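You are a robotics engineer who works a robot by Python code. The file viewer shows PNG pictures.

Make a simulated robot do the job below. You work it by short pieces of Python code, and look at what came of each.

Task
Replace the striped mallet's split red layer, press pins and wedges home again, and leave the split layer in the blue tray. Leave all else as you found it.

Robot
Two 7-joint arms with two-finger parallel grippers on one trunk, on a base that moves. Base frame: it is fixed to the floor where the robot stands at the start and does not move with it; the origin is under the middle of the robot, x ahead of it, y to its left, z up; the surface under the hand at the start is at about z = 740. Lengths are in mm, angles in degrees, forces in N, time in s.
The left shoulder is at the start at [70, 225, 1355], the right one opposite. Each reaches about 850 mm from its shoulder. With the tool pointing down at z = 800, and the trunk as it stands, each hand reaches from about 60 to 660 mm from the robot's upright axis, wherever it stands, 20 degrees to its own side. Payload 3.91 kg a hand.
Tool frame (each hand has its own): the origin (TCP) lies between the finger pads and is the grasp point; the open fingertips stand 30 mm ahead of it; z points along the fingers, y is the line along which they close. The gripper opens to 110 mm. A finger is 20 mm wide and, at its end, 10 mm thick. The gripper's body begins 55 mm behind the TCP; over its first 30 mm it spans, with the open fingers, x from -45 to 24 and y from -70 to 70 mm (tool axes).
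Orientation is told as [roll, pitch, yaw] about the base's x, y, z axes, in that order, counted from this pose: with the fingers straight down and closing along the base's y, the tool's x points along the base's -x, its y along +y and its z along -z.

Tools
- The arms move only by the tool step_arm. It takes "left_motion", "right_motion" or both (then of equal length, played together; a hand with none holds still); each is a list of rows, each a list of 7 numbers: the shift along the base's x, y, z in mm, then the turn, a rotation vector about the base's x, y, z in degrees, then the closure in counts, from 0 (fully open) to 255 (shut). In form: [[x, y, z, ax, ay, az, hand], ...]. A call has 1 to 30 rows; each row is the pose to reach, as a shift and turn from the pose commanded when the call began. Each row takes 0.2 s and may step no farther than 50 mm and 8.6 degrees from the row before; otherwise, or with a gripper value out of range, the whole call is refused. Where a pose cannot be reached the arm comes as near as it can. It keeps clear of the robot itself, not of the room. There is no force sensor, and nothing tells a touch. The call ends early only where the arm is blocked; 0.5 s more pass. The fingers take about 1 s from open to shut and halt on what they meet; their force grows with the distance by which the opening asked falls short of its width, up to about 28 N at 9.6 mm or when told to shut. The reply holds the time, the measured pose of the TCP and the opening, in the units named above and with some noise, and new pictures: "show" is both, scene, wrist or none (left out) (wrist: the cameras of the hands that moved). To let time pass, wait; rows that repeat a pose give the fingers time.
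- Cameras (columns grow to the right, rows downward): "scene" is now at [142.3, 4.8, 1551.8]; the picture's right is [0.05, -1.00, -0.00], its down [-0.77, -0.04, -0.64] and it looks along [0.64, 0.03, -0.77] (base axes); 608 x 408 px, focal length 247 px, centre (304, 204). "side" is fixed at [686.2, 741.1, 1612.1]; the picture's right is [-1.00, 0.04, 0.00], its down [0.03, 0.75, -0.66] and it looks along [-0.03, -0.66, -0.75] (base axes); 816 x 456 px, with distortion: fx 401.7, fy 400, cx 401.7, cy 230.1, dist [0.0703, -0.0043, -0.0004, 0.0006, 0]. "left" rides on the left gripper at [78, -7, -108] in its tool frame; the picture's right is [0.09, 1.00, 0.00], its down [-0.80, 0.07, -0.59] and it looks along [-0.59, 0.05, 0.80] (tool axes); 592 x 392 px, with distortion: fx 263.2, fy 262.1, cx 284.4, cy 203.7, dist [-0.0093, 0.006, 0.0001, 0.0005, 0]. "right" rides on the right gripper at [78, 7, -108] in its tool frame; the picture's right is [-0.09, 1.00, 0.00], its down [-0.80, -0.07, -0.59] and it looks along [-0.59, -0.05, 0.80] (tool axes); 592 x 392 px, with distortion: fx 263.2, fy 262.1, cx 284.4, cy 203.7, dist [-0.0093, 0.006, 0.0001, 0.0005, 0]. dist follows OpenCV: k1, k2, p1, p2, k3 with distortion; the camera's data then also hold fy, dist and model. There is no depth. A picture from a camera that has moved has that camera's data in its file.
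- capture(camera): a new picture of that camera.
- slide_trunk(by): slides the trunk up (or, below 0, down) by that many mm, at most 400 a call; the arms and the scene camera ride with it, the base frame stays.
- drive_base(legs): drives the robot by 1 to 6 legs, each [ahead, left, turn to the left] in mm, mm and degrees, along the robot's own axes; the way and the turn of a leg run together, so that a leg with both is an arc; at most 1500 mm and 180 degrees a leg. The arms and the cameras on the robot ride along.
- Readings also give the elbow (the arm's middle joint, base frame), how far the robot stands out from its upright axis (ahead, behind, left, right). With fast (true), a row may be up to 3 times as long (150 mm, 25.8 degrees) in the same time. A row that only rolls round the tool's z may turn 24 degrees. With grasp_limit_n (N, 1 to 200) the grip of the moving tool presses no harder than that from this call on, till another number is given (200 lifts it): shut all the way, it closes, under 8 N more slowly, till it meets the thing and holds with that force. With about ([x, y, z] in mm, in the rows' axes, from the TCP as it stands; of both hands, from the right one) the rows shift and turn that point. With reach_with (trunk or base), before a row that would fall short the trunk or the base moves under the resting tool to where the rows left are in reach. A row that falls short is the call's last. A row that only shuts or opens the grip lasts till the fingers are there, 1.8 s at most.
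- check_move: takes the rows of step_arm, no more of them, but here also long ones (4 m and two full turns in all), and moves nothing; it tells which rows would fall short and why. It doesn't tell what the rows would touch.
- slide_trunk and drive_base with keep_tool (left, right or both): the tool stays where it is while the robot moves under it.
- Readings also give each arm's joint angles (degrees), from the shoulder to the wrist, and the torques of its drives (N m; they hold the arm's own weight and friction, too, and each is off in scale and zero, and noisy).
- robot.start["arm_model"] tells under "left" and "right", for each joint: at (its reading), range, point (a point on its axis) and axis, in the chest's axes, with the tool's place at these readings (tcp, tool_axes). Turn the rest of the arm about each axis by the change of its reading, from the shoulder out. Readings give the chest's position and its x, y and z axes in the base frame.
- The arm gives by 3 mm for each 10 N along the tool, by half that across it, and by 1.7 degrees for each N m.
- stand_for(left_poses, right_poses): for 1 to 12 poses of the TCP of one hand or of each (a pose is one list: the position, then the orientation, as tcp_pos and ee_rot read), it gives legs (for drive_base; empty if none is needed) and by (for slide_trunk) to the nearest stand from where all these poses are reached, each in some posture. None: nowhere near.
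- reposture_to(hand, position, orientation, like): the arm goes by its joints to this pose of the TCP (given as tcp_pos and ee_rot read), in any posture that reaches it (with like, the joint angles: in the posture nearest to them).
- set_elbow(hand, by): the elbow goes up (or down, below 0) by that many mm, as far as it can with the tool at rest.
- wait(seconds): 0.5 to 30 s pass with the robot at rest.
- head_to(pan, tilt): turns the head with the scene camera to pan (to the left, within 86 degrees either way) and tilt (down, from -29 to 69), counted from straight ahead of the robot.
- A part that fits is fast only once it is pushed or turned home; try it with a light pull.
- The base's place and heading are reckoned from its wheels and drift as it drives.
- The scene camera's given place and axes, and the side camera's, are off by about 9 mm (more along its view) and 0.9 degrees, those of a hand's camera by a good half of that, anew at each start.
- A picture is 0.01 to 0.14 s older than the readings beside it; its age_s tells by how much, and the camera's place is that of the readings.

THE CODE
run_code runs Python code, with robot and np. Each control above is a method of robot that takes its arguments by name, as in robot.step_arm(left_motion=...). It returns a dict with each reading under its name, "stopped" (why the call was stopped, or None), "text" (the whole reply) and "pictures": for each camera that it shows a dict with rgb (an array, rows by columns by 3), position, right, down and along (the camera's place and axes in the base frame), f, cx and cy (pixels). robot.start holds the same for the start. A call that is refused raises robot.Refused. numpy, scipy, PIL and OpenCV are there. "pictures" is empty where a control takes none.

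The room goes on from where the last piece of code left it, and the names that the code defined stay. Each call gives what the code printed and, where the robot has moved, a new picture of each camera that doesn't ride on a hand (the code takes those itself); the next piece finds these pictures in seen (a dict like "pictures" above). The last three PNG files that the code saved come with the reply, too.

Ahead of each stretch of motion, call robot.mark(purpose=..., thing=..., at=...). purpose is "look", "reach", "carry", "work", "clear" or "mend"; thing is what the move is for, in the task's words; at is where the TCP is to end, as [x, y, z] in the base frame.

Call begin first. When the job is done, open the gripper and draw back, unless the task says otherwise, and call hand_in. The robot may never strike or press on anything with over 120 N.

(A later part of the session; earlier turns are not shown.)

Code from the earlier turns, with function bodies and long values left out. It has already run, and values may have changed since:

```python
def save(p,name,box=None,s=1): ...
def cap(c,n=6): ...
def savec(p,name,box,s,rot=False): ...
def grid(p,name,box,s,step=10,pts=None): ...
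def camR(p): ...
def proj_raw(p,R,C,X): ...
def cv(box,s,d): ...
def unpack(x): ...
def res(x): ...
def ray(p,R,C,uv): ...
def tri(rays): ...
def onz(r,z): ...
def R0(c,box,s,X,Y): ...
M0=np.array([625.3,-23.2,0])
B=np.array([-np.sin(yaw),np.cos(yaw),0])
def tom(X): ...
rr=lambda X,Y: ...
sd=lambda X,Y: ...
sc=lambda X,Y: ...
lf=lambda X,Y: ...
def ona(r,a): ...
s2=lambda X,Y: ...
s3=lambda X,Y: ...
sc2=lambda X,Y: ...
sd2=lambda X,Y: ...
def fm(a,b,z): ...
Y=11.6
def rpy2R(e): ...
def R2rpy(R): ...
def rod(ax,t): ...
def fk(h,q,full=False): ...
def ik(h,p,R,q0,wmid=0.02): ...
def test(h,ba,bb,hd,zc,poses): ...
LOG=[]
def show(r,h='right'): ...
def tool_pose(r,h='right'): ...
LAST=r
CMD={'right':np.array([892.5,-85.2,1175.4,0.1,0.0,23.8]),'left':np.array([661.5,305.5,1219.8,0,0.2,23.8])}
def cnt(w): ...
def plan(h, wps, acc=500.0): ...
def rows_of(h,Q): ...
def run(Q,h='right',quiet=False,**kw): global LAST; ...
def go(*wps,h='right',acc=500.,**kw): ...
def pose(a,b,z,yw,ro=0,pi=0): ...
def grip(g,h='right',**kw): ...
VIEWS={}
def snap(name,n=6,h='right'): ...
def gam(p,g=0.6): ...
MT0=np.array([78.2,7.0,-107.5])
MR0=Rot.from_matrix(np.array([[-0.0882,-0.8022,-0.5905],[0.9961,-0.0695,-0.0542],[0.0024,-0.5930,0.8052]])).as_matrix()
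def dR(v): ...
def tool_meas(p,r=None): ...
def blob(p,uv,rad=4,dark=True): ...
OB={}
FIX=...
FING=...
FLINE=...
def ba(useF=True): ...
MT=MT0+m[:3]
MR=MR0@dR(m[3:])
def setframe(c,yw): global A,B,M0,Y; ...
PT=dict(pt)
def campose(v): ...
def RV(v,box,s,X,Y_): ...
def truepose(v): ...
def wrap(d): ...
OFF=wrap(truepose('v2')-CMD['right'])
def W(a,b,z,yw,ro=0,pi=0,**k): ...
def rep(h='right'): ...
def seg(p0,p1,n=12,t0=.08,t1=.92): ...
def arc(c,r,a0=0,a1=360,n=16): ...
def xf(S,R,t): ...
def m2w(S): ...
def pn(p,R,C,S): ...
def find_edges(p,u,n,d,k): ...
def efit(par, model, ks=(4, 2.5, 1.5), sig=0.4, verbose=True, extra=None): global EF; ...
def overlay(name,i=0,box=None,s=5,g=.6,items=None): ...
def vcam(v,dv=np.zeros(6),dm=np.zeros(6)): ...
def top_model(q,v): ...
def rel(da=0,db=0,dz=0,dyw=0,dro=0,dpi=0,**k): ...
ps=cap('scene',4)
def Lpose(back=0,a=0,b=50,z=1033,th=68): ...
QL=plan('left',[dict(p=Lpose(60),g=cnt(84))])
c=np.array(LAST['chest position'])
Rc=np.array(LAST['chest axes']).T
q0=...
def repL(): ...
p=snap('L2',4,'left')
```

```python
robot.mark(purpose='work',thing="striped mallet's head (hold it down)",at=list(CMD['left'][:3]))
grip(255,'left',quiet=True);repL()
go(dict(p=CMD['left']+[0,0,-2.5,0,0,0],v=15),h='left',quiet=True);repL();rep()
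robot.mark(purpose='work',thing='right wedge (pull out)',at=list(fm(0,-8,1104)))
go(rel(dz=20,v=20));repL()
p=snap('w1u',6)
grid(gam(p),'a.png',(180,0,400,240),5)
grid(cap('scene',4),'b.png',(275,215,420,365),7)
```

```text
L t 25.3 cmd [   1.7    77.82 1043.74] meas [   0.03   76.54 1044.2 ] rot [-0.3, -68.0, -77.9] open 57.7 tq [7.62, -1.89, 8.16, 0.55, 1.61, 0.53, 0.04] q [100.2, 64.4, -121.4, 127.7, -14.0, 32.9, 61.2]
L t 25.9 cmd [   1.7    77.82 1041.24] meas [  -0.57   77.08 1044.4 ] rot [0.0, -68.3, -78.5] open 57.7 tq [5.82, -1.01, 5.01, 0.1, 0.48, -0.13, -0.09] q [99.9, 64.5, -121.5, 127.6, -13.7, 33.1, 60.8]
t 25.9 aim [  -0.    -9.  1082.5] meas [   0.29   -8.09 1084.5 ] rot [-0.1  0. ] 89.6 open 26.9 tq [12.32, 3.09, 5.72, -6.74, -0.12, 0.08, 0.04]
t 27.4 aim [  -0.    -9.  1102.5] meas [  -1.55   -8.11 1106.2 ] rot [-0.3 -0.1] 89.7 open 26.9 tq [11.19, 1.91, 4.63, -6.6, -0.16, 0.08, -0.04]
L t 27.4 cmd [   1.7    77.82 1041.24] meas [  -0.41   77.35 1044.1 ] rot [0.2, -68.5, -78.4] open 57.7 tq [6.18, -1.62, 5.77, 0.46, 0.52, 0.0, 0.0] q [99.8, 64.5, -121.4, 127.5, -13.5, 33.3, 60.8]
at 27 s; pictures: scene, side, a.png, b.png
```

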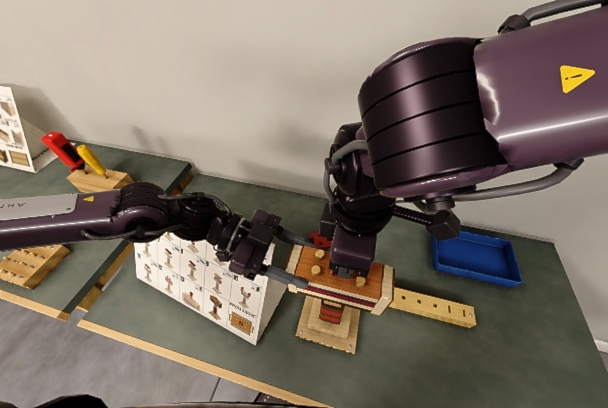

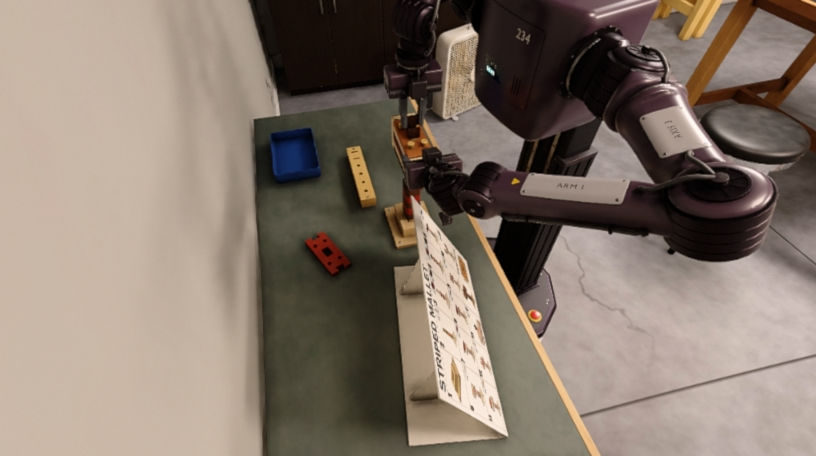

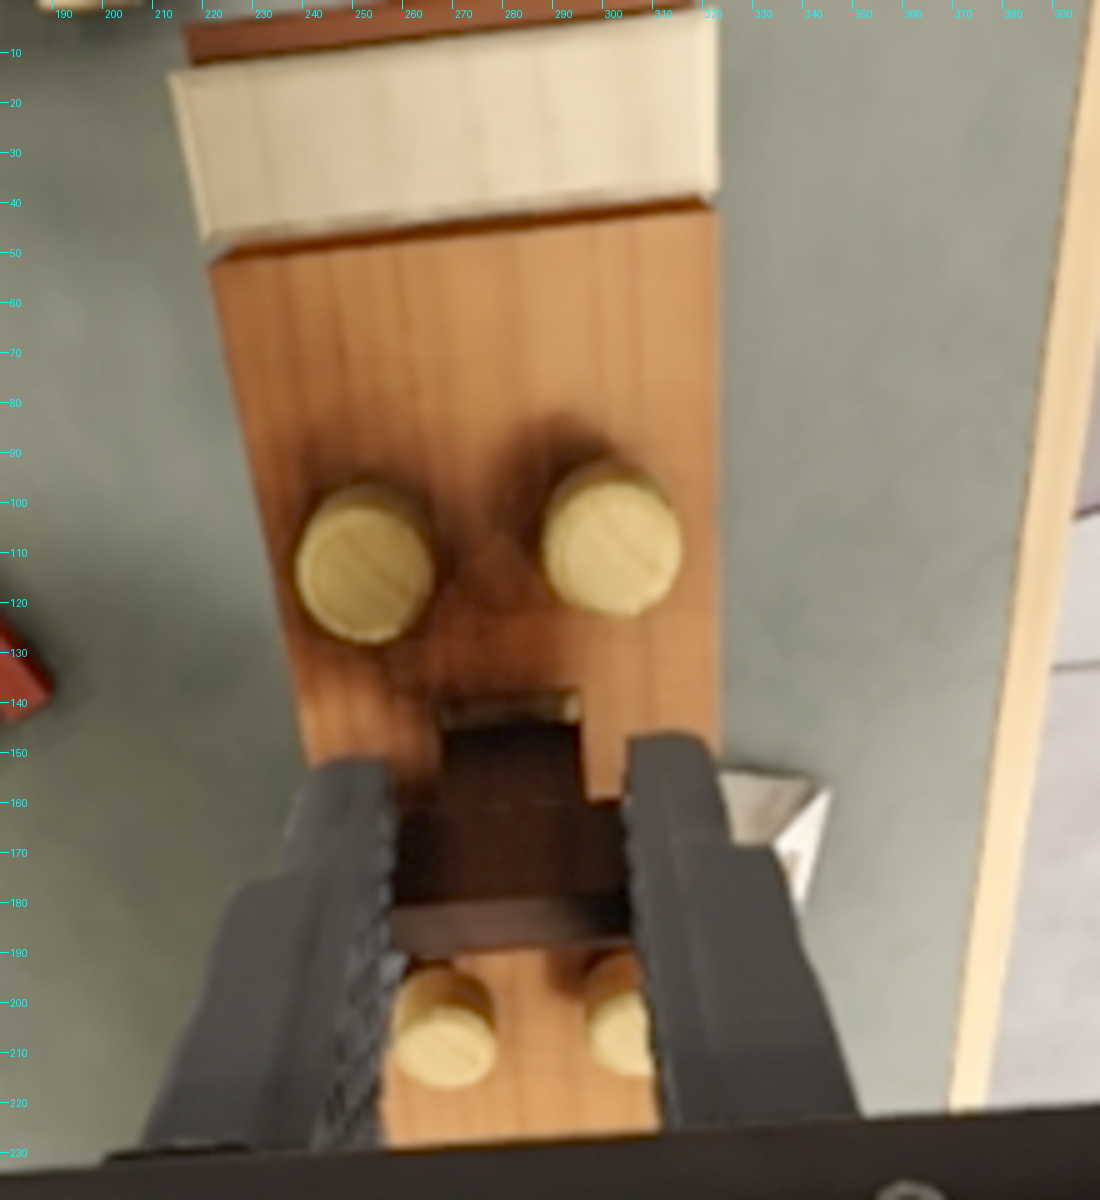

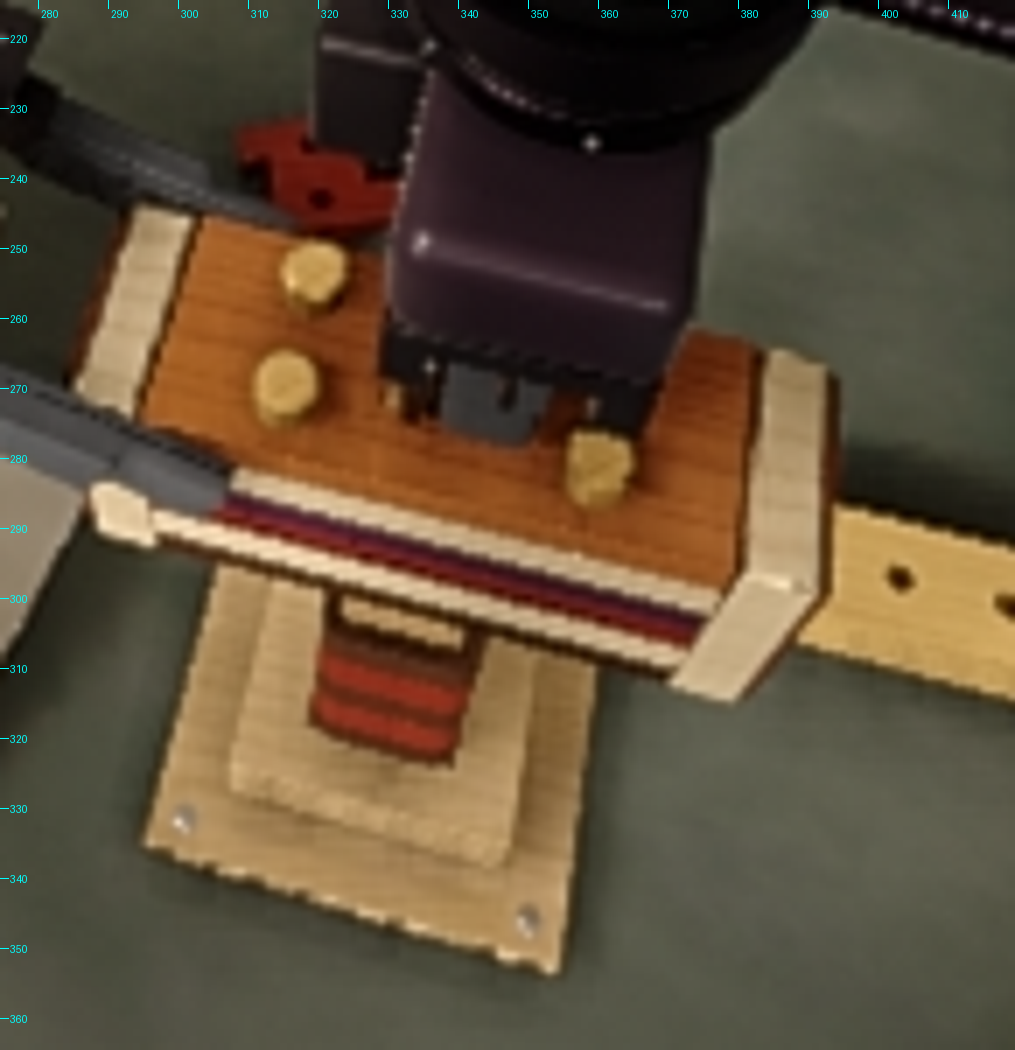

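```python
robot.mark(purpose='carry',thing='right wedge (to the rack)',at=list(fm(101.5,-333.5,803)))
go(rel(dz=45,v=60))
p=snap('w1o',8)
grid(gam(p,.45),'a.png',(220,80,340,230),8)
grid(cap('left',4),'b.png',(180,160,380,270),6)
grid(cap('side',4),'c.png',(380,70,450,170),10)
```

```text
t 28.9 aim [  -0.    -9.  1147.5] meas [   0.06   -6.3  1152.8 ] rot [-0.3 -0.1] 89.7 open 26.9 tq [10.87, 2.49, 4.33, -6.69, -0.13, 0.07, 0.11]
at 29 s; pictures: scene, side, a.png, b.png, c.png
```

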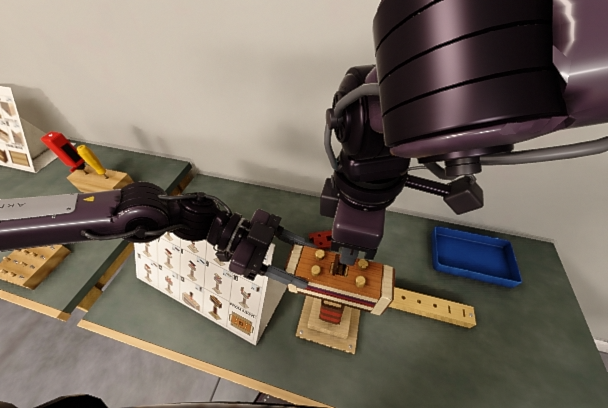

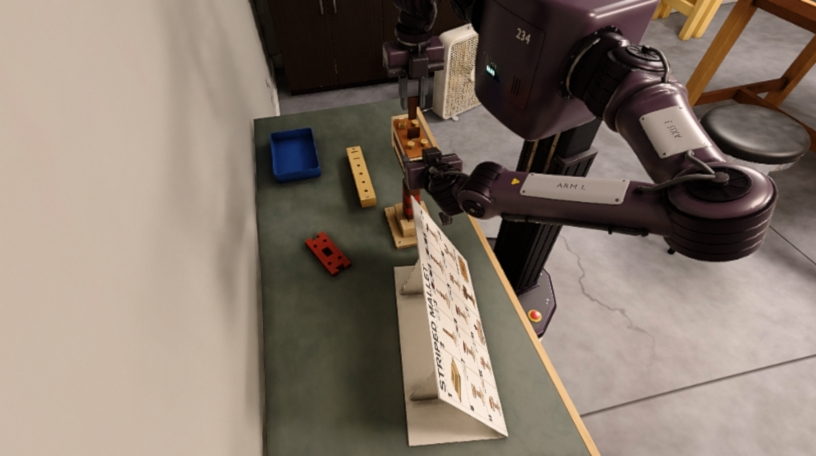

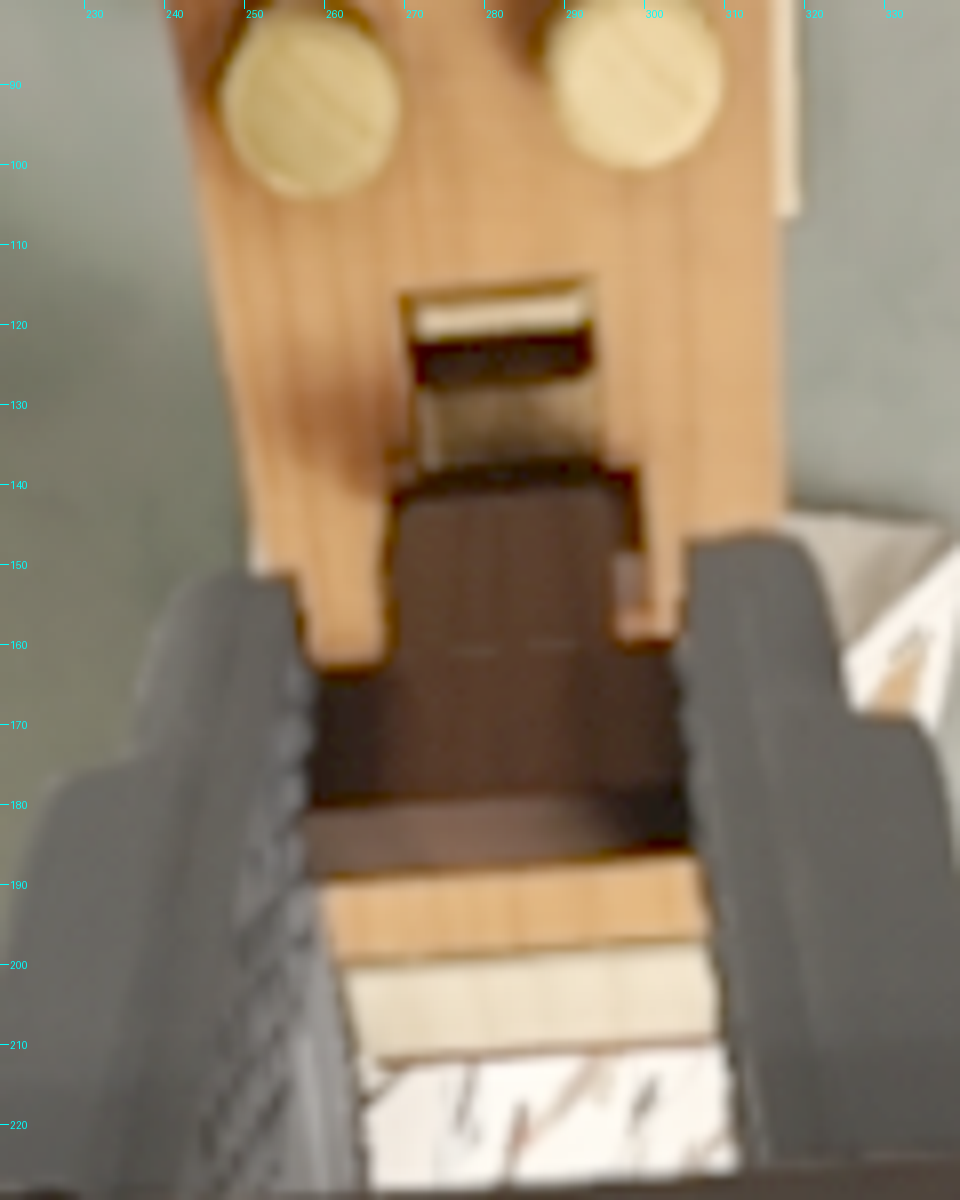

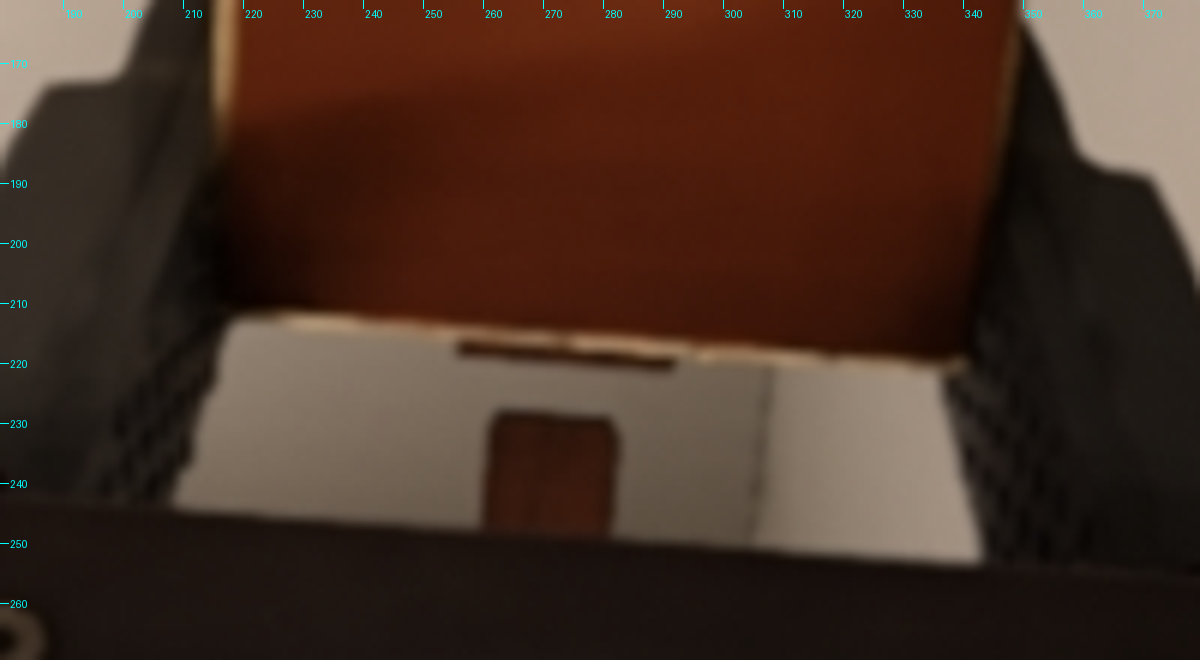

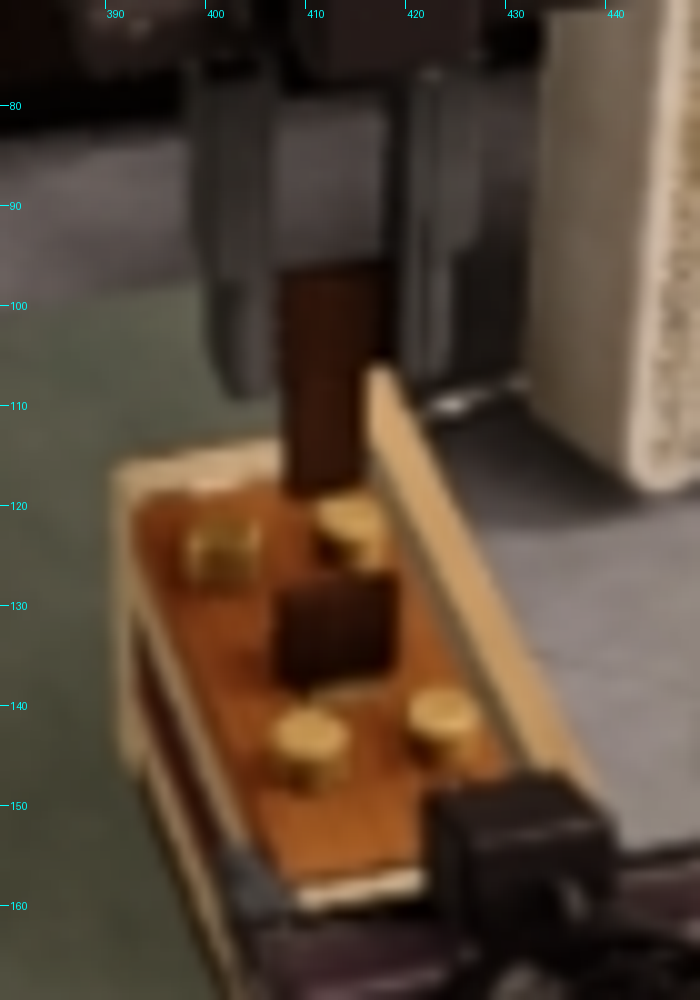

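```python
pl=cap('left',4)
def onb(r,b):
    C,d=r; t=(b-(C-M0)@B)/(d@B); return tom(C+t*d)
rl=lambda X,Y_:ray(pl,camR(pl),pl['position'],(180+X/6,160+Y_/6))
for q,b in [((494,410),-6),((612,417),-6),((487,470),-6),((618,470),-6),((455,356),10.5),((676,372),10.5)]: print(q,onb(rl(*q),b))
print(tom(truepose('w1o')[:3]),truepose('w1o')[3:])
def RT(v,box,s,X,Y_): return ray(VIEWS[v],MR,MT,(box[0]+X/s,box[1]+Y_/s))
def onx(r,x): C,d=r; return C+d*(x-C[0])/d[0]
for z in (8.7,9.5):
  for q in [(305,808),(500,800),(690,790),(320,872),(690,855)]: print('top',onz(RT('w1o',(220,80),8,*q),z))
for x in (2.5,):
  for q in [(320,665),(385,662),(620,640),(675,640),(390,520),(410,500),(600,485),(615,510)]: print('face',q,onx(RT('w1o',(220,80),8,*q),x))
for l in LOG: print(tom(l[0][:3]),tom(np.array(l[2]['right_tcp_pos'])),l[2]['chest position'],l[2]['chest axes'][2])
```

```text
(494, 410) [ -12.17   -6.   1090.26]
(612, 417) [   4.78   -6.   1090.14]
(487, 470) [ -12.64   -6.   1099.59]
(618, 470) [   6.29   -6.   1098.27]
(455, 356) [ -17.18   10.5  1076.9 ]
(676, 372) [  11.91   10.5  1077.06]
[  -0.71   -6.33 1152.82] [ -0.13  -0.17 101.83]
top [  1.67 -13.18   8.7 ]
top [1.13 0.14 8.7 ]
top [ 0.78 13.03  8.7 ]
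top [ -3.62 -12.93   8.7 ]
top [-4.48 12.81  8.7 ]
top [  1.19 -13.32   9.5 ]
top [0.64 0.08 9.5 ]
top [ 0.29 13.06  9.5 ]
top [ -4.14 -13.07   9.5 ]
top [-5.   12.84  9.5 ]
face (320, 665) [  2.5  -13.58  27.94]
face (385, 662) [ 2.5  -8.62 27.58]
face (620, 640) [ 2.5   9.06 28.09]
face (675, 640) [ 2.5  13.13 27.39]
face (390, 520) [ 2.5  -9.63 53.47]
face (410, 500) [ 2.5  -8.1  57.32]
face (600, 485) [ 2.5   8.34 57.09]
face (615, 510) [ 2.5   9.46 51.65]
[  -5.54  -10.54 1135.  ] [  -7.38  -12.38 1133.9 ] [318.9, -107.3, 1244.2] [0.003, 0.0019, 1.0]
[   1.62   -7.8  1084.55] [   0.3    -7.58 1084.1 ] [319.1, -107.0, 1243.9] [0.0031, 0.0021, 1.0]
[   1.62   -7.8  1084.55] [   0.19   -8.07 1084.  ] [319.1, -107.2, 1243.9] [0.0031, 0.0019, 1.0]
[   1.62   -7.8  1106.55] [  -0.09   -8.93 1107.4 ] [319.4, -105.5, 1244.8] [0.0036, 0.0021, 1.0]
[   1.62   -7.8  1084.05] [  -0.03   -7.21 1084.9 ] [319.5, -105.6, 1244.8] [0.0036, 0.002, 1.0]
[  -0.    133.45 1066.71] [  -0.12   -6.67 1084.9 ] [318.7, -105.3, 1245.6] [0.0029, 0.0023, 1.0]
[   1.7    77.82 1043.74] [  -0.16   -6.87 1084.9 ] [318.9, -105.4, 1245.6] [0.0031, 0.0022, 1.0]
[   1.7    77.82 1043.74] [   0.03   -6.91 1084.9 ] [319.1, -105.4, 1245.6] [0.0032, 0.0022, 1.0]
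[   1.7    77.82 1041.24] [   0.29   -8.09 1084.5 ] [318.6, -105.4, 1245.7] [0.0028, 0.0022, 1.0]
[   1.62   -7.8  1104.05] [  -1.55   -8.11 1106.2 ] [318.3, -105.9, 1243.9] [0.0023, 0.0019, 1.0]
[   1.62   -7.8  1149.05] [   0.06   -6.3  1152.8 ] [318.3, -105.9, 1244.2] [0.0023, 0.0019, 1.0]
at 29 s; pictures: none, as the robot has not moved
```

```python
def upd(v=None,k=1.):
    global OFF
    if v: t=truepose(v)
    else: t=np.r_[LAST['right_tcp_pos'],LAST['right_ee_rot']]
    OFF=OFF+k*(wrap(t-CMD['right'])-OFF); return OFF
OFF=np.zeros(6)
go(W(65,-220,1140,90,r=110),W(101.5,-335.5,900,90,r=40),W(101.5,-335.5,852,90,v=120))
p=snap('k1',8); print(upd('k1'))
grid(gam(p,.7),'a.png',(200,60,360,240),6); save(p,'b.png',None,2)
```

```text
!! clock: 30.9
left_tcp_pos: [614.3, 53.8, 1045.2]
left_ee_rot: [0.0, -68.3, -78.2]
left_opening: 57.7
left_joint angles: [99.9, 64.5, -121.4, 127.5, -13.7, 33.2, 60.9]
left_joint torques: [6.24, -1.92, 5.42, 0.05, 0.64, 0.02, -0.1]
left_elbow: [314.0, 428.6, 1261.4]
right_tcp_pos: [754.1, -250.8, 1075.5]
right_ee_rot: [0.0, -0.1, 102.4]
right_opening: 26.9
right_joint angles: [160.5, 68.3, -146.7, 132.7, -84.3, 23.1, 65.2]
right_joint torques: [8.53, -7.81, 6.1, -4.04, 0.07, -0.09, 0.11]
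right_elbow: [632.5, -515.4, 1351.5]
right hand out of reach, approached as far as the arm can: row 9 (row 9: joint 3, 5 at its end (1 is at the shoulder); short by 29.0 mm and 0.0 degrees)
right joints allow a turn about the tool's z of: [100.0, -230.0]
trunk travel left (down, up): [-740.0, 200.0]
robot x, y, heading: [314.1, -108.6, 23.7]
stands out: [433.0, 265.0, 561.0, 579.0]
chest position: [318.5, -109.8, 1245.0]
chest axes: [[0.9148, 0.4038, -0.0028], [-0.4038, 0.9148, 0.0011], [0.003, 0.0001, 1.0]]
head pan, tilt: [3.0, 49.8]
Traceback (most recent call last):
  File "code27", line 8, in <module>
    go(W(65,-220,1140,90,r=110),W(101.5,-335.5,900,90,r=40),W(101.5,-335.5,852,90,v=120))
    ~~^^^^^^^^^^^^^^^^^^^^^^^^^^^^^^^^^^^^^^^^^^^^^^^^^^^^^^^^^^^^^^^^^^^^^^^^^^^^^^^^^^^
  File "code14", line 51, in go
    def go(*wps,h='right',acc=500.,**kw): return run(plan(h,list(wps),acc),h,**kw)
                                                 ~~~^^^^^^^^^^^^^^^^^^^^^^^^^^^^^^
  File "code14", line 45, in run
    if r['stopped'] or 'short' in r['text']: print('!!',r['text']); raise RuntimeError('stopped')
                                                                    ^^^^^^^^^^^^^^^^^^^^^^^^^^^^^
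RuntimeError: stopped
at 31 s; pictures: scene, side
```

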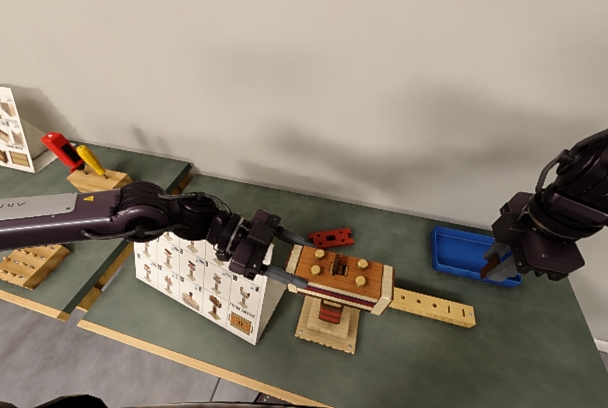

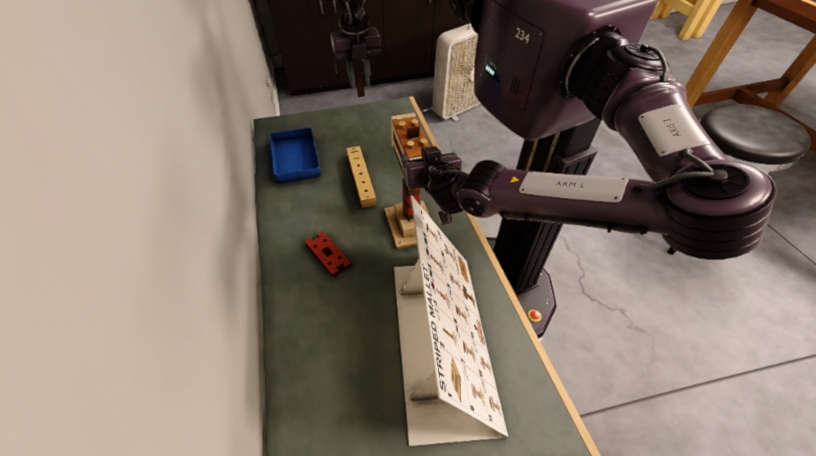

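```python
def chk(Q,h='right'):
    t=robot.check_move(**{h+'_motion':rows_of(h,Q[:30])})['text']; return t
CMD['right']=np.r_[LAST['right_tcp_pos'],0,0,102.1]; print(tom(CMD['right'][:3]))
print(robot.check_move(right_motion=[[0,0,0,0,0,0,255]]))
for wps in ([W(101.5,-335.5,900,90,r=40),W(101.5,-335.5,852,90,v=120)],[W(101.5,-335.5,852,90,v=120)],[W(76,-250,900,90,r=60),W(101.5,-335.5,852,90,v=120)],[W(150,-280,1000,90,r=60),W(101.5,-335.5,852,90,v=120)]):
    print(chk(plan('right',wps)))
c=np.array(LAST['chest position']);Rc=np.array(LAST['chest axes']).T
for q0 in ([160.5,68.3,-146.7,132.7,-84.3,23.1,65.2],[110,70,-110,130,-70,10,60],[60,80,-70,130,-60,10,60]):
    x=CMD['right'];q,e=ik('right',Rc.T@(x[:3]-c),Rc.T@rpy2R(x[3:6]),np.array(q0),wmid=.5); T,Rt,pts,_=fk('right',q,True); print(round(e,1),q.round(),(Rc@pts[3]+c).round())
```

```text
[  72.77 -251.08 1075.5 ]
{'stopped': None, 'text': 'every row is in reach', 'every row is in reach': '', 'pictures': {}}
every row is in reach
every row is in reach
every row is in reach
every row is in reach
0.1 [ 158.   68. -145.  132.  -84.   23.   65.] [ 635. -515. 1354.]
0.2 [ 158.   68. -145.  132.  -84.   23.   65.] [ 635. -514. 1355.]
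0.2 [ -5. 133.   9. 134. -59.  30.  70.] [ 592. -474. 1448.]
at 31 s; pictures: scene, side
```

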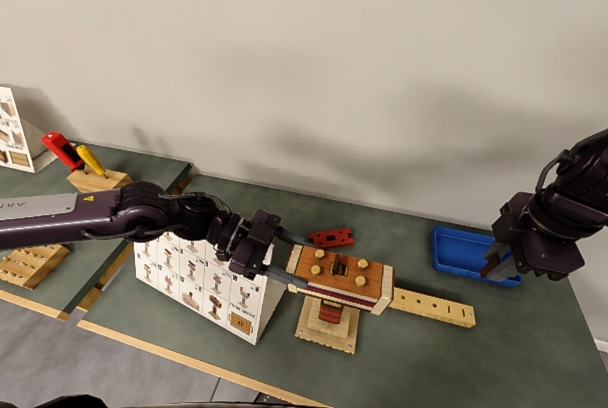

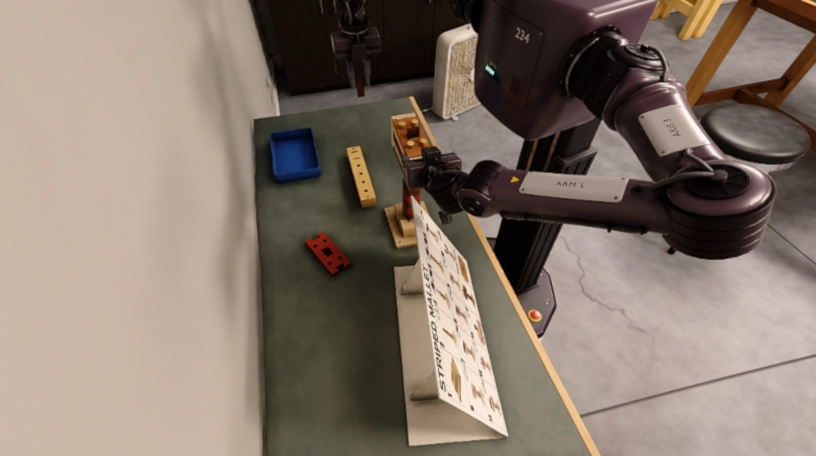

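```python
def go(*wps,h='right',acc=500.,**kw):
    Q=plan(h,list(wps),acc); t=chk(Q,h)
    if t!='every row is in reach': print('CHECK',t); raise RuntimeError('path')
    return run(Q,h,**kw)
go(W(101.5,-335.5,910,90,r=40),W(101.5,-335.5,858,90,v=120))
p=snap('k1',8); print(upd('k1'))
grid(gam(p,.7),'a.png',(200,60,360,240),6); save(p,'b.png',None,2)
```

```text
CHECK right hand would fall short: row 2, 3 (row 2: joint 3, 5 at its end (1 is at the shoulder); short by 9.0 mm and 0.0 degrees; another posture of the arm reaches the last pose; with reach_with the robot looks for a place from which the rows are in reach)
Traceback (most recent call last):
  File "code29", line 6, in <module>
    go(W(101.5,-335.5,910,90,r=40),W(101.5,-335.5,858,90,v=120))
    ~~^^^^^^^^^^^^^^^^^^^^^^^^^^^^^^^^^^^^^^^^^^^^^^^^^^^^^^^^^^
  File "code29", line 4, in go
    if t!='every row is in reach': print('CHECK',t); raise RuntimeError('path')
                                                     ^^^^^^^^^^^^^^^^^^^^^^^^^^
RuntimeError: path
at 31 s; pictures: scene, side
```

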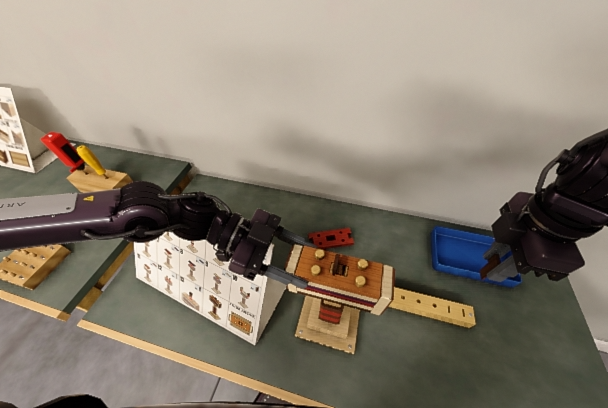

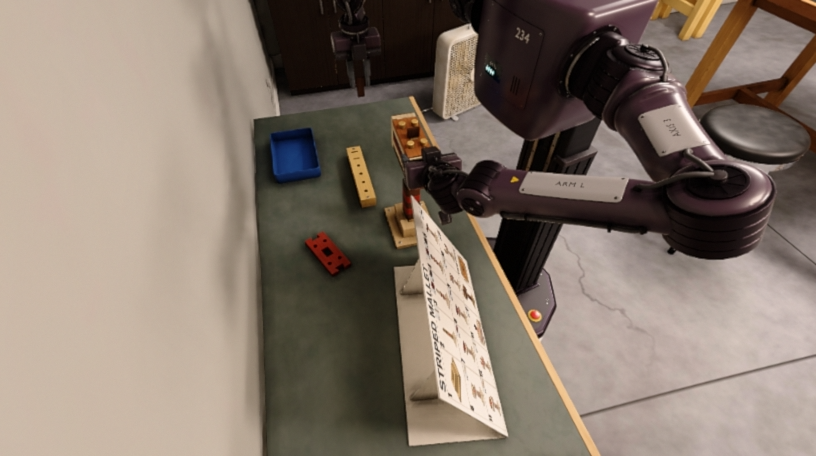

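```python
go(W(125,-285,980,90,r=70),W(101.5,-335.5,858,90,v=170))
p=snap('k1',8); print(upd('k1'),LAST['right_joint angles'])
grid(gam(p,.7),'a.png',(200,60,360,240),6); save(p,'b.png',None,2)
```

```text
t 33.1 aim [ 101.5 -335.5  858. ] meas [ 102.69 -332.36  857.8 ] rot [-0.1  0. ] 90.3 open 26.9 tq [9.45, -2.9, 6.05, -0.24, -0.01, -0.09, 0.08]
[-0.44  3.02 -0.41 -0.05 -0.05  0.23] [106.0, 81.9, -131.8, 112.6, -64.7, -7.7, 39.7]
at 33 s; pictures: scene, side, a.png, b.png
```

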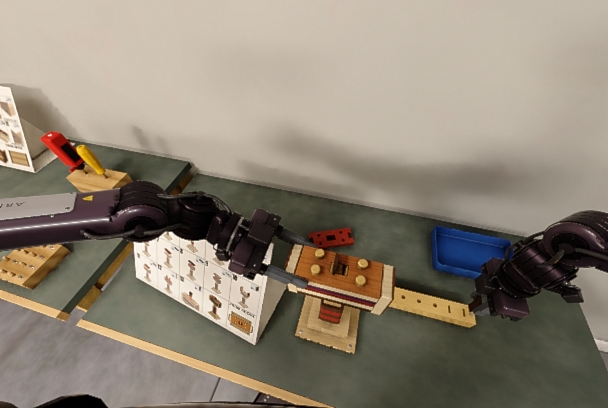

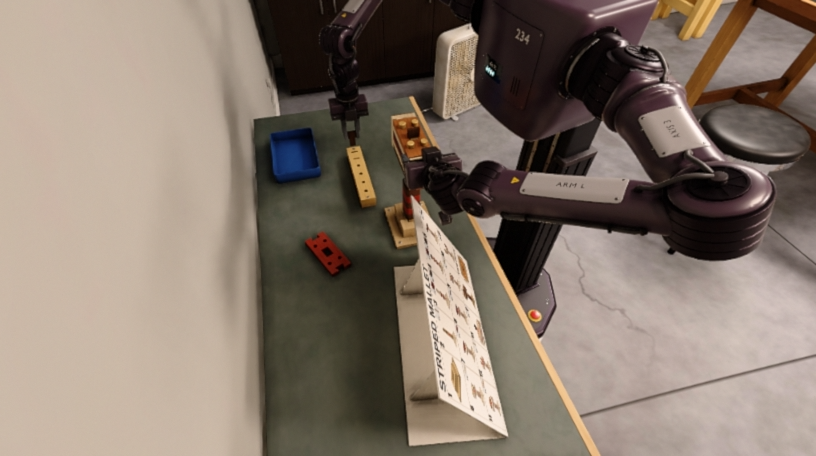

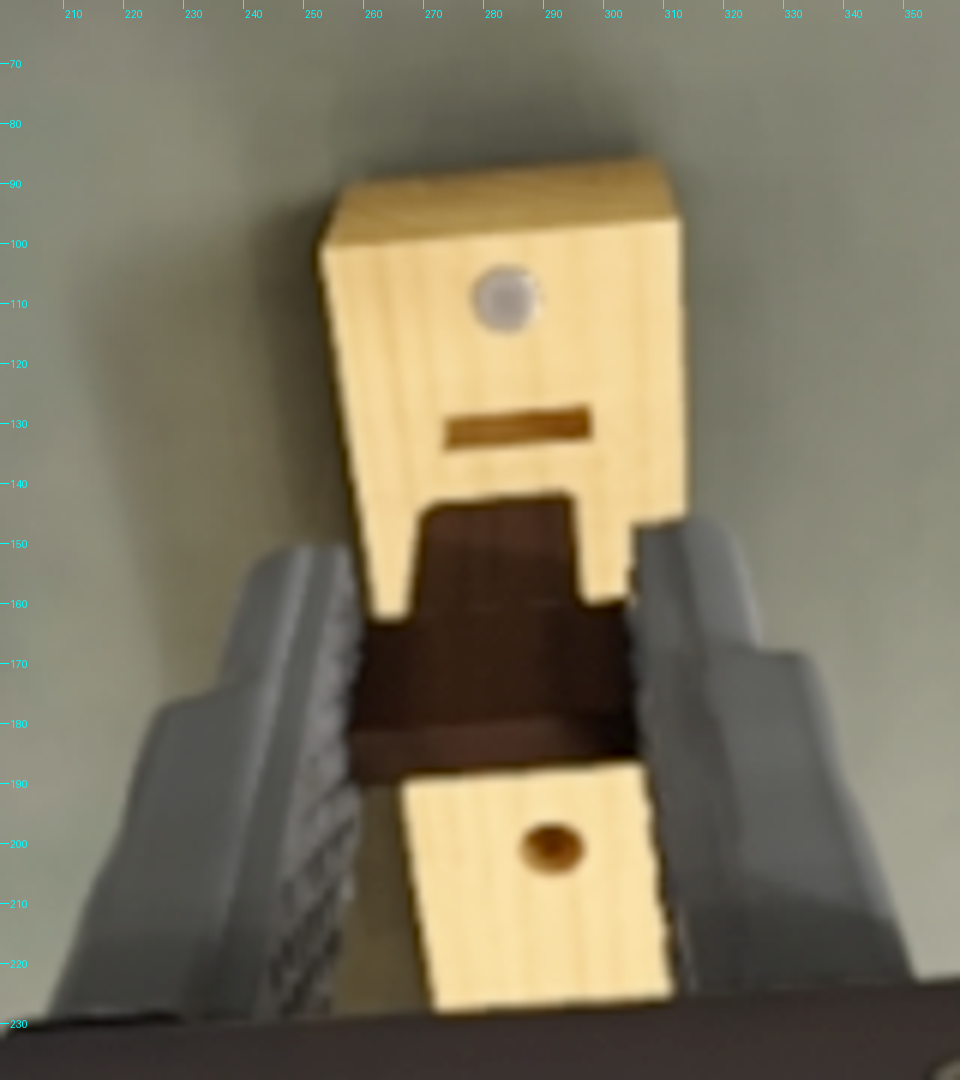

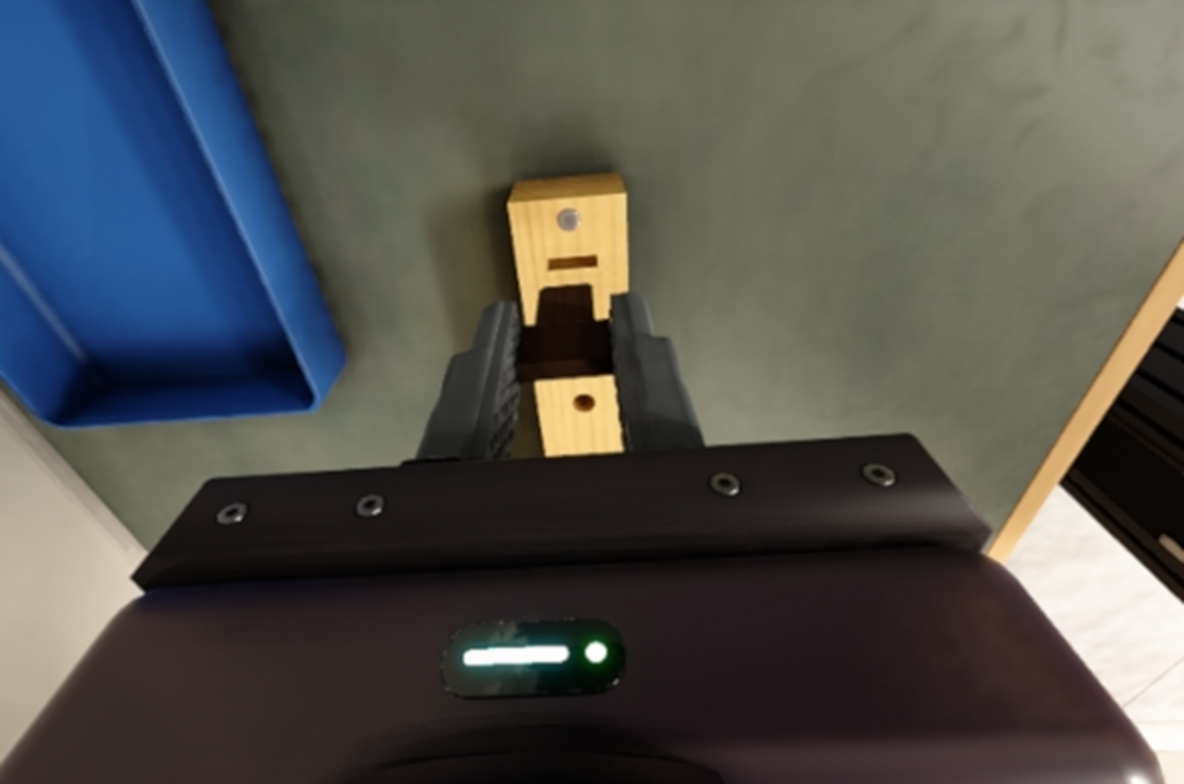

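```python
OB['k1']=dict(s2=(200+519/6,60+428/6),h3=blob(VIEWS['k1'],(292,201.5),7),sR=(200+506/6,60+298/6))
OB['v0']['sR']=(220+83/4,45+583/4); FIX['scene1'][1]['sR']=(275+1372/7,215+700/7); FIX['scene0'][1]['sR']=(275+125.2,155+50.7); FIX['side0'][1]['sR']=(250+517/5,90+293/5)
for k in ['h1','h2','h3','h4']: OB['v0'][k]=blob(VIEWS['v0'],OB['v0'][k],4)
pt0=dict(PT,sR=fm(101,-350,767))
FING[4]=((10,22.95,30),(180+705/5,729/5)); FING.append(((10,-22.95,30),(180+304/5,759/5)))
FLINE=[FLINE[0],FLINE[2]]
OB['v3']=cv((180,0),5,dict(pFR=(343,628),pNR=(625,590)))
for uf in (False,True):
    s,(m,od,fg,vv,ff,pt),SD=ba(uf)
    print('cost',s.cost,len(s.fun),'mount',m,'sd',SD[0],'odo',od,'fg',fg)
    print({v:vv[v] for v in vv})
    for n in pt: print(n,tom(pt[n]),SD[5][n])
print(s.fun[-14:])
```

```text
cost 112.57962516415787 246 mount [-0.66  3.25 -5.88 -0.38 -0.66  0.21] sd [1.27 1.61 3.44 0.12 0.22 0.16] odo [ 1.29 -0.23  0.34] fg [-0. -0.]
{'v0': array([-0.04, -0.01, -0.14, -0.01,  0.02,  0.03]), 'v1': array([ 0.02,  0.  ,  0.03,  0.  , -0.  , -0.  ]), 'v2': array([-0.19,  0.74,  0.18, -0.  ,  0.01, -0.  ]), 'k1': array([ 0.1 , -0.02,  0.14,  0.02, -0.01, -0.02]), 'v3': array([ 0.04, -0.49, -0.17, -0.  ,  0.  , -0.01])}
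cFL [ 49.01  60.91 746.64] [1.5  1.79 4.39]
cFR [ 48.17 -65.58 747.46] [1.44 1.57 4.24]
cNL [-46.77  60.52 746.96] [1.45 1.61 4.34]
cNR [-47.54 -65.44 746.71] [1.34 1.42 4.34]
h1 [ 100.59 -142.85  768.92] [1.4  1.48 4.17]
h2 [ 100.67 -182.75  768.74] [1.39 1.4  4.2 ]
h3 [ 102.24 -235.39  733.52] [1.33 1.67 4.14]
h4 [ 100.35 -262.79  769.16] [1.48 1.4  4.29]
pFL [  14.91   35.53 1059.53] [1.28 1.42 3.53]
pFR [  14.23  -37.97 1060.52] [1.27 1.27 3.54]
pNL [ -15.45   35.74 1059.84] [1.25 1.38 3.51]
pNR [ -15.62  -38.54 1060.08] [1.23 1.24 3.53]
r1 [247.61   2.55 749.48] [1.28 1.42 4.45]
r2 [275.58  14.48 749.09] [1.39 1.52 4.48]
r3 [218.53  70.71 749.05] [1.37 1.58 4.44]
r4 [246.5   82.64 748.73] [1.45 1.65 4.43]
rc [247.09  42.05 748.57] [1.64 1.78 4.52]
s1 [  99.56 -297.89  769.61] [1.53 1.43 4.34]
s2 [  99.44 -332.48  771.23] [1.18 1.3  3.94]
sR [  99.63 -349.16  770.49] [1.18 1.25 3.99]
cost 122.3408602541658 260 mount [-2.71  2.47 -6.34 -0.25 -0.47  0.15] sd [0.27 0.48 0.62 0.09 0.16 0.09] odo [-0.32  0.62  0.34] fg [-0.4   0.02]
{'v0': array([-0.07, -0.01, -0.14, -0.02,  0.01,  0.02]), 'v1': array([-0.13,  0.09,  0.04,  0.02,  0.02,  0.01]), 'v2': array([-0.08,  0.51,  0.19, -0.  , -0.  , -0.01]), 'k1': array([ 0.12, -0.03,  0.13,  0.02, -0.01, -0.02]), 'v3': array([ 0.07, -0.84, -0.21, -0.  ,  0.  , -0.01])}
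cFL [ 48.74  62.88 745.69] [1.14 1.44 2.5 ]
cFR [ 48.06 -63.51 746.72] [1.02 1.04 2.1 ]
cNL [-47.42  62.45 746.96] [0.99 1.21 2.39]
cNR [-47.9  -63.67 746.43] [0.88 0.97 2.48]
h1 [ 100.71 -140.84  768.14] [0.96 0.95 2.02]
h2 [ 100.79 -180.81  767.98] [0.98 0.89 2.1 ]
h3 [ 102.08 -233.46  733.17] [0.79 1.32 2.16]
h4 [ 100.56 -260.9   768.45] [1.08 0.9  2.27]
pFL [  15.1    37.18 1059.43] [0.42 1.08 1.24]
pFR [  14.62  -36.35 1060.35] [0.35 0.83 1.33]
pNL [ -15.3    37.35 1059.73] [0.43 1.03 1.19]
pNR [ -15.31  -36.97 1059.95] [0.34 0.78 1.33]
r1 [248.16   4.3  747.5 ] [1.01 1.09 2.1 ]
r2 [276.2   16.35 747.07] [1.09 1.16 2.13]
r3 [218.76  72.64 747.16] [1.07 1.23 2.09]
r4 [246.8   84.68 746.83] [1.13 1.29 2.07]
rc [247.37  44.13 746.95] [1.41 1.41 2.44]
s1 [  99.8  -296.    768.92] [1.14 0.94 2.37]
s2 [  99.63 -330.51  770.71] [0.49 0.65 1.65]
sR [  99.87 -347.23  769.89] [0.48 0.58 1.74]
[-0.07 -0.39  0.91  1.56 -0.73  0.09  0.75  0.16 -2.61 -0.65  4.37  0.85 -0.8   0.14]
at 33 s; pictures: none, as the robot has not moved
```

```python
OB['k1']['h4']=OB['k1'].pop('h3')
FING=FING[:5]
for uf in (False,True):
    s,(m,od,fg,vv,ff,pt),SD=ba(uf)
    print('cost',s.cost,len(s.fun),'mount',m,'sd',SD[0],'odo',od,'fg',fg)
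    print({v:vv[v] for v in vv})
    for n in pt: print(n,tom(pt[n]),SD[5][n])
print(s.fun[-12:])
```

```text
cost 23.574148670831182 246 mount [-0.61  2.81 -6.35 -0.34 -0.52  0.13] sd [1.25 1.58 3.44 0.12 0.21 0.15] odo [ 1.98 -0.39  0.27] fg [-0.  0.]
{'v0': array([-0.03,  0.  , -0.07, -0.01,  0.  ,  0.02]), 'v1': array([ 0.  , -0.01,  0.02,  0.  , -0.  , -0.  ]), 'v2': array([-0.12,  0.73,  0.23,  0.  ,  0.  , -0.  ]), 'k1': array([ 0.04, -0.01,  0.03,  0.  , -0.  , -0.  ]), 'v3': array([ 0.04, -0.51, -0.16, -0.  ,  0.  , -0.01])}
cFL [ 48.46  60.67 748.64] [1.46 1.75 4.3 ]
cFR [ 47.77 -65.61 749.28] [1.4  1.52 4.14]
cNL [-47.06  60.14 748.85] [1.42 1.56 4.29]
cNR [-47.7  -65.57 748.47] [1.32 1.39 4.28]
h1 [ 100.15 -142.66  770.59] [1.35 1.44 4.06]
h2 [ 100.27 -182.47  770.39] [1.35 1.37 4.08]
h3 [ 100.08 -222.46  770.68] [1.38 1.35 4.1 ]
h4 [ 100.1  -262.7   770.08] [1.19 1.34 3.77]
pFL [  14.83   35.11 1060.43] [1.25 1.37 3.5 ]
pFR [  14.31  -38.22 1061.38] [1.24 1.24 3.5 ]
pNL [ -15.46   35.31 1060.68] [1.23 1.33 3.47]
pNR [ -15.46  -38.83 1060.92] [1.21 1.2  3.49]
r1 [246.61   2.61 751.15] [1.2  1.37 4.35]
r2 [274.47  14.56 750.76] [1.29 1.47 4.39]
r3 [217.44  70.53 750.74] [1.29 1.52 4.36]
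r4 [245.31  82.49 750.43] [1.36 1.59 4.35]
rc [246.    42.04 750.33] [1.57 1.72 4.43]
s1 [  99.26 -297.34  771.2 ] [1.48 1.38 4.18]
s2 [  99.41 -332.67  771.74] [1.16 1.24 3.89]
sR [  99.65 -349.31  770.92] [1.15 1.2  3.95]
cost 29.238000416767136 258 mount [-2.69  2.15 -6.53 -0.22 -0.38  0.1 ] sd [0.27 0.49 0.63 0.09 0.16 0.09] odo [0.33 0.66 0.28] fg [-0.44  0.02]
{'v0': array([-0.06,  0.  , -0.07, -0.02, -0.  ,  0.01]), 'v1': array([-0.16,  0.08,  0.02,  0.02,  0.03,  0.01]), 'v2': array([-0.01,  0.54,  0.25,  0.  , -0.02, -0.01]), 'k1': array([ 0.05, -0.03,  0.02,  0.  , -0.  , -0.  ]), 'v3': array([ 0.09, -0.8 , -0.19, -0.  ,  0.  , -0.01])}
cFL [ 48.38  62.6  747.51] [1.14 1.41 2.36]
cFR [ 47.78 -63.55 748.38] [1.   1.04 1.91]
cNL [-47.49  62.08 748.66] [0.98 1.2  2.24]
cNR [-47.92 -63.74 748.04] [0.88 0.99 2.32]
h1 [ 100.32 -140.68  769.67] [0.93 0.95 1.84]
h2 [ 100.42 -180.55  769.5 ] [0.93 0.88 1.91]
h3 [ 100.25 -220.57  769.82] [0.96 0.86 1.96]
h4 [ 100.16 -260.7   769.49] [0.52 0.78 1.33]
pFL [  15.09   36.75 1060.17] [0.42 1.05 1.16]
pFR [  14.69  -36.57 1061.06] [0.34 0.83 1.25]
pNL [ -15.22   36.93 1060.42] [0.42 1.01 1.11]
pNR [ -15.14  -37.22 1060.66] [0.34 0.78 1.25]
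r1 [247.33   4.2  749.01] [0.98 1.04 1.95]
r2 [275.26  16.25 748.58] [1.06 1.11 1.98]
r3 [217.91  72.32 748.68] [1.06 1.16 1.95]
r4 [245.85  84.36 748.35] [1.11 1.21 1.92]
rc [246.48  43.97 748.56] [1.38 1.36 2.29]
s1 [  99.45 -295.44  770.4 ] [1.07 0.9  2.14]
s2 [  99.59 -330.72  771.04] [0.47 0.62 1.6 ]
sR [  99.86 -347.38  770.15] [0.46 0.56 1.7 ]
[ 0.46 -0.42  1.17  1.25 -0.65  0.61  0.77  0.26 -2.28 -0.31 -0.57  0.36]
at 33 s; pictures: none, as the robot has not moved
```

```python
MT=MT0+m[:3];MR=MR0@dR(m[3:]); PT=dict(pt); print(MT)
T,Rt=tool_meas(VIEWS['k1']); print(tom(T),R2rpy(Rt))
for q in [(443,418),(591,406),(593,439),(445,451)]:
    X=onz(RV('k1',(200,60),6,*q),770); print('slot',tom(X),Rt.T@(X-T))
for q in [(322,248),(683,216),(433,1010),(672,995)]:
    X=onz(RV('k1',(200,60),6,*q),770); print('rack',tom(X),Rt.T@(X-T))
for z in (60,65):
    for q in [(440,503),(565,490),(418,520),(577,505)]: print('tip',onz(RT('k1',(200,60),6,*q),z))
for q in [(348,735),(635,718),(405,782),(643,762)]: print('top',onz(RT('k1',(200,60),6,*q),9.0))
for q in [(375,620),(410,617),(583,603),(625,600)]: print('shoulder',onx(RT('k1',(200,60),6,*q),1.3))
sd_=cap('side',8); grid(gam(sd_),'a.png',(325,100,385,170),14)
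```

```text
[  75.51    9.15 -114.03]
[ 101.71 -332.45  857.59] [ -0.05  -0.05 102.33]
slot [ 109.46 -332.48  770.  ] [ 0.13 -7.68 87.59]
slot [  89.98 -332.41  770.  ] [-0.01 11.81 87.58]
slot [  89.97 -327.88  770.  ] [-4.54 11.79 87.58]
slot [ 109.71 -327.93  770.  ] [-4.42 -7.94 87.6 ]
rack [ 121.9 -355.4  770. ] [ 23.1  -20.02  87.58]
rack [  77.44 -355.28  770.  ] [22.81 24.44 87.55]
rack [ 123.04 -228.45  770.  ] [-103.84  -21.68   87.7 ]
rack [  82.23 -228.5   770.  ] [-103.96   19.13   87.66]
tip [ 0.22 -6.93 60.  ]
tip [ 0.5  7.8 60. ]
tip [-1.68 -9.78 60.  ]
tip [-1.5   9.07 60.  ]
tip [-1.95 -7.4  65.  ]
tip [-1.65  7.76 65.  ]
tip [ -3.9  -10.32  65.  ]
tip [-3.71  9.06 65.  ]
top [  0.46 -13.31   9.  ]
top [-0.07 12.95  9.  ]
top [-5.16 -8.79  9.  ]
top [-4.91 13.47  9.  ]
shoulder [  1.3  -12.23  29.63]
shoulder [ 1.3  -8.64 29.67]
shoulder [ 1.3   8.97 29.66]
shoulder [ 1.3  13.21 29.57]
at 33 s; pictures: a.png
```

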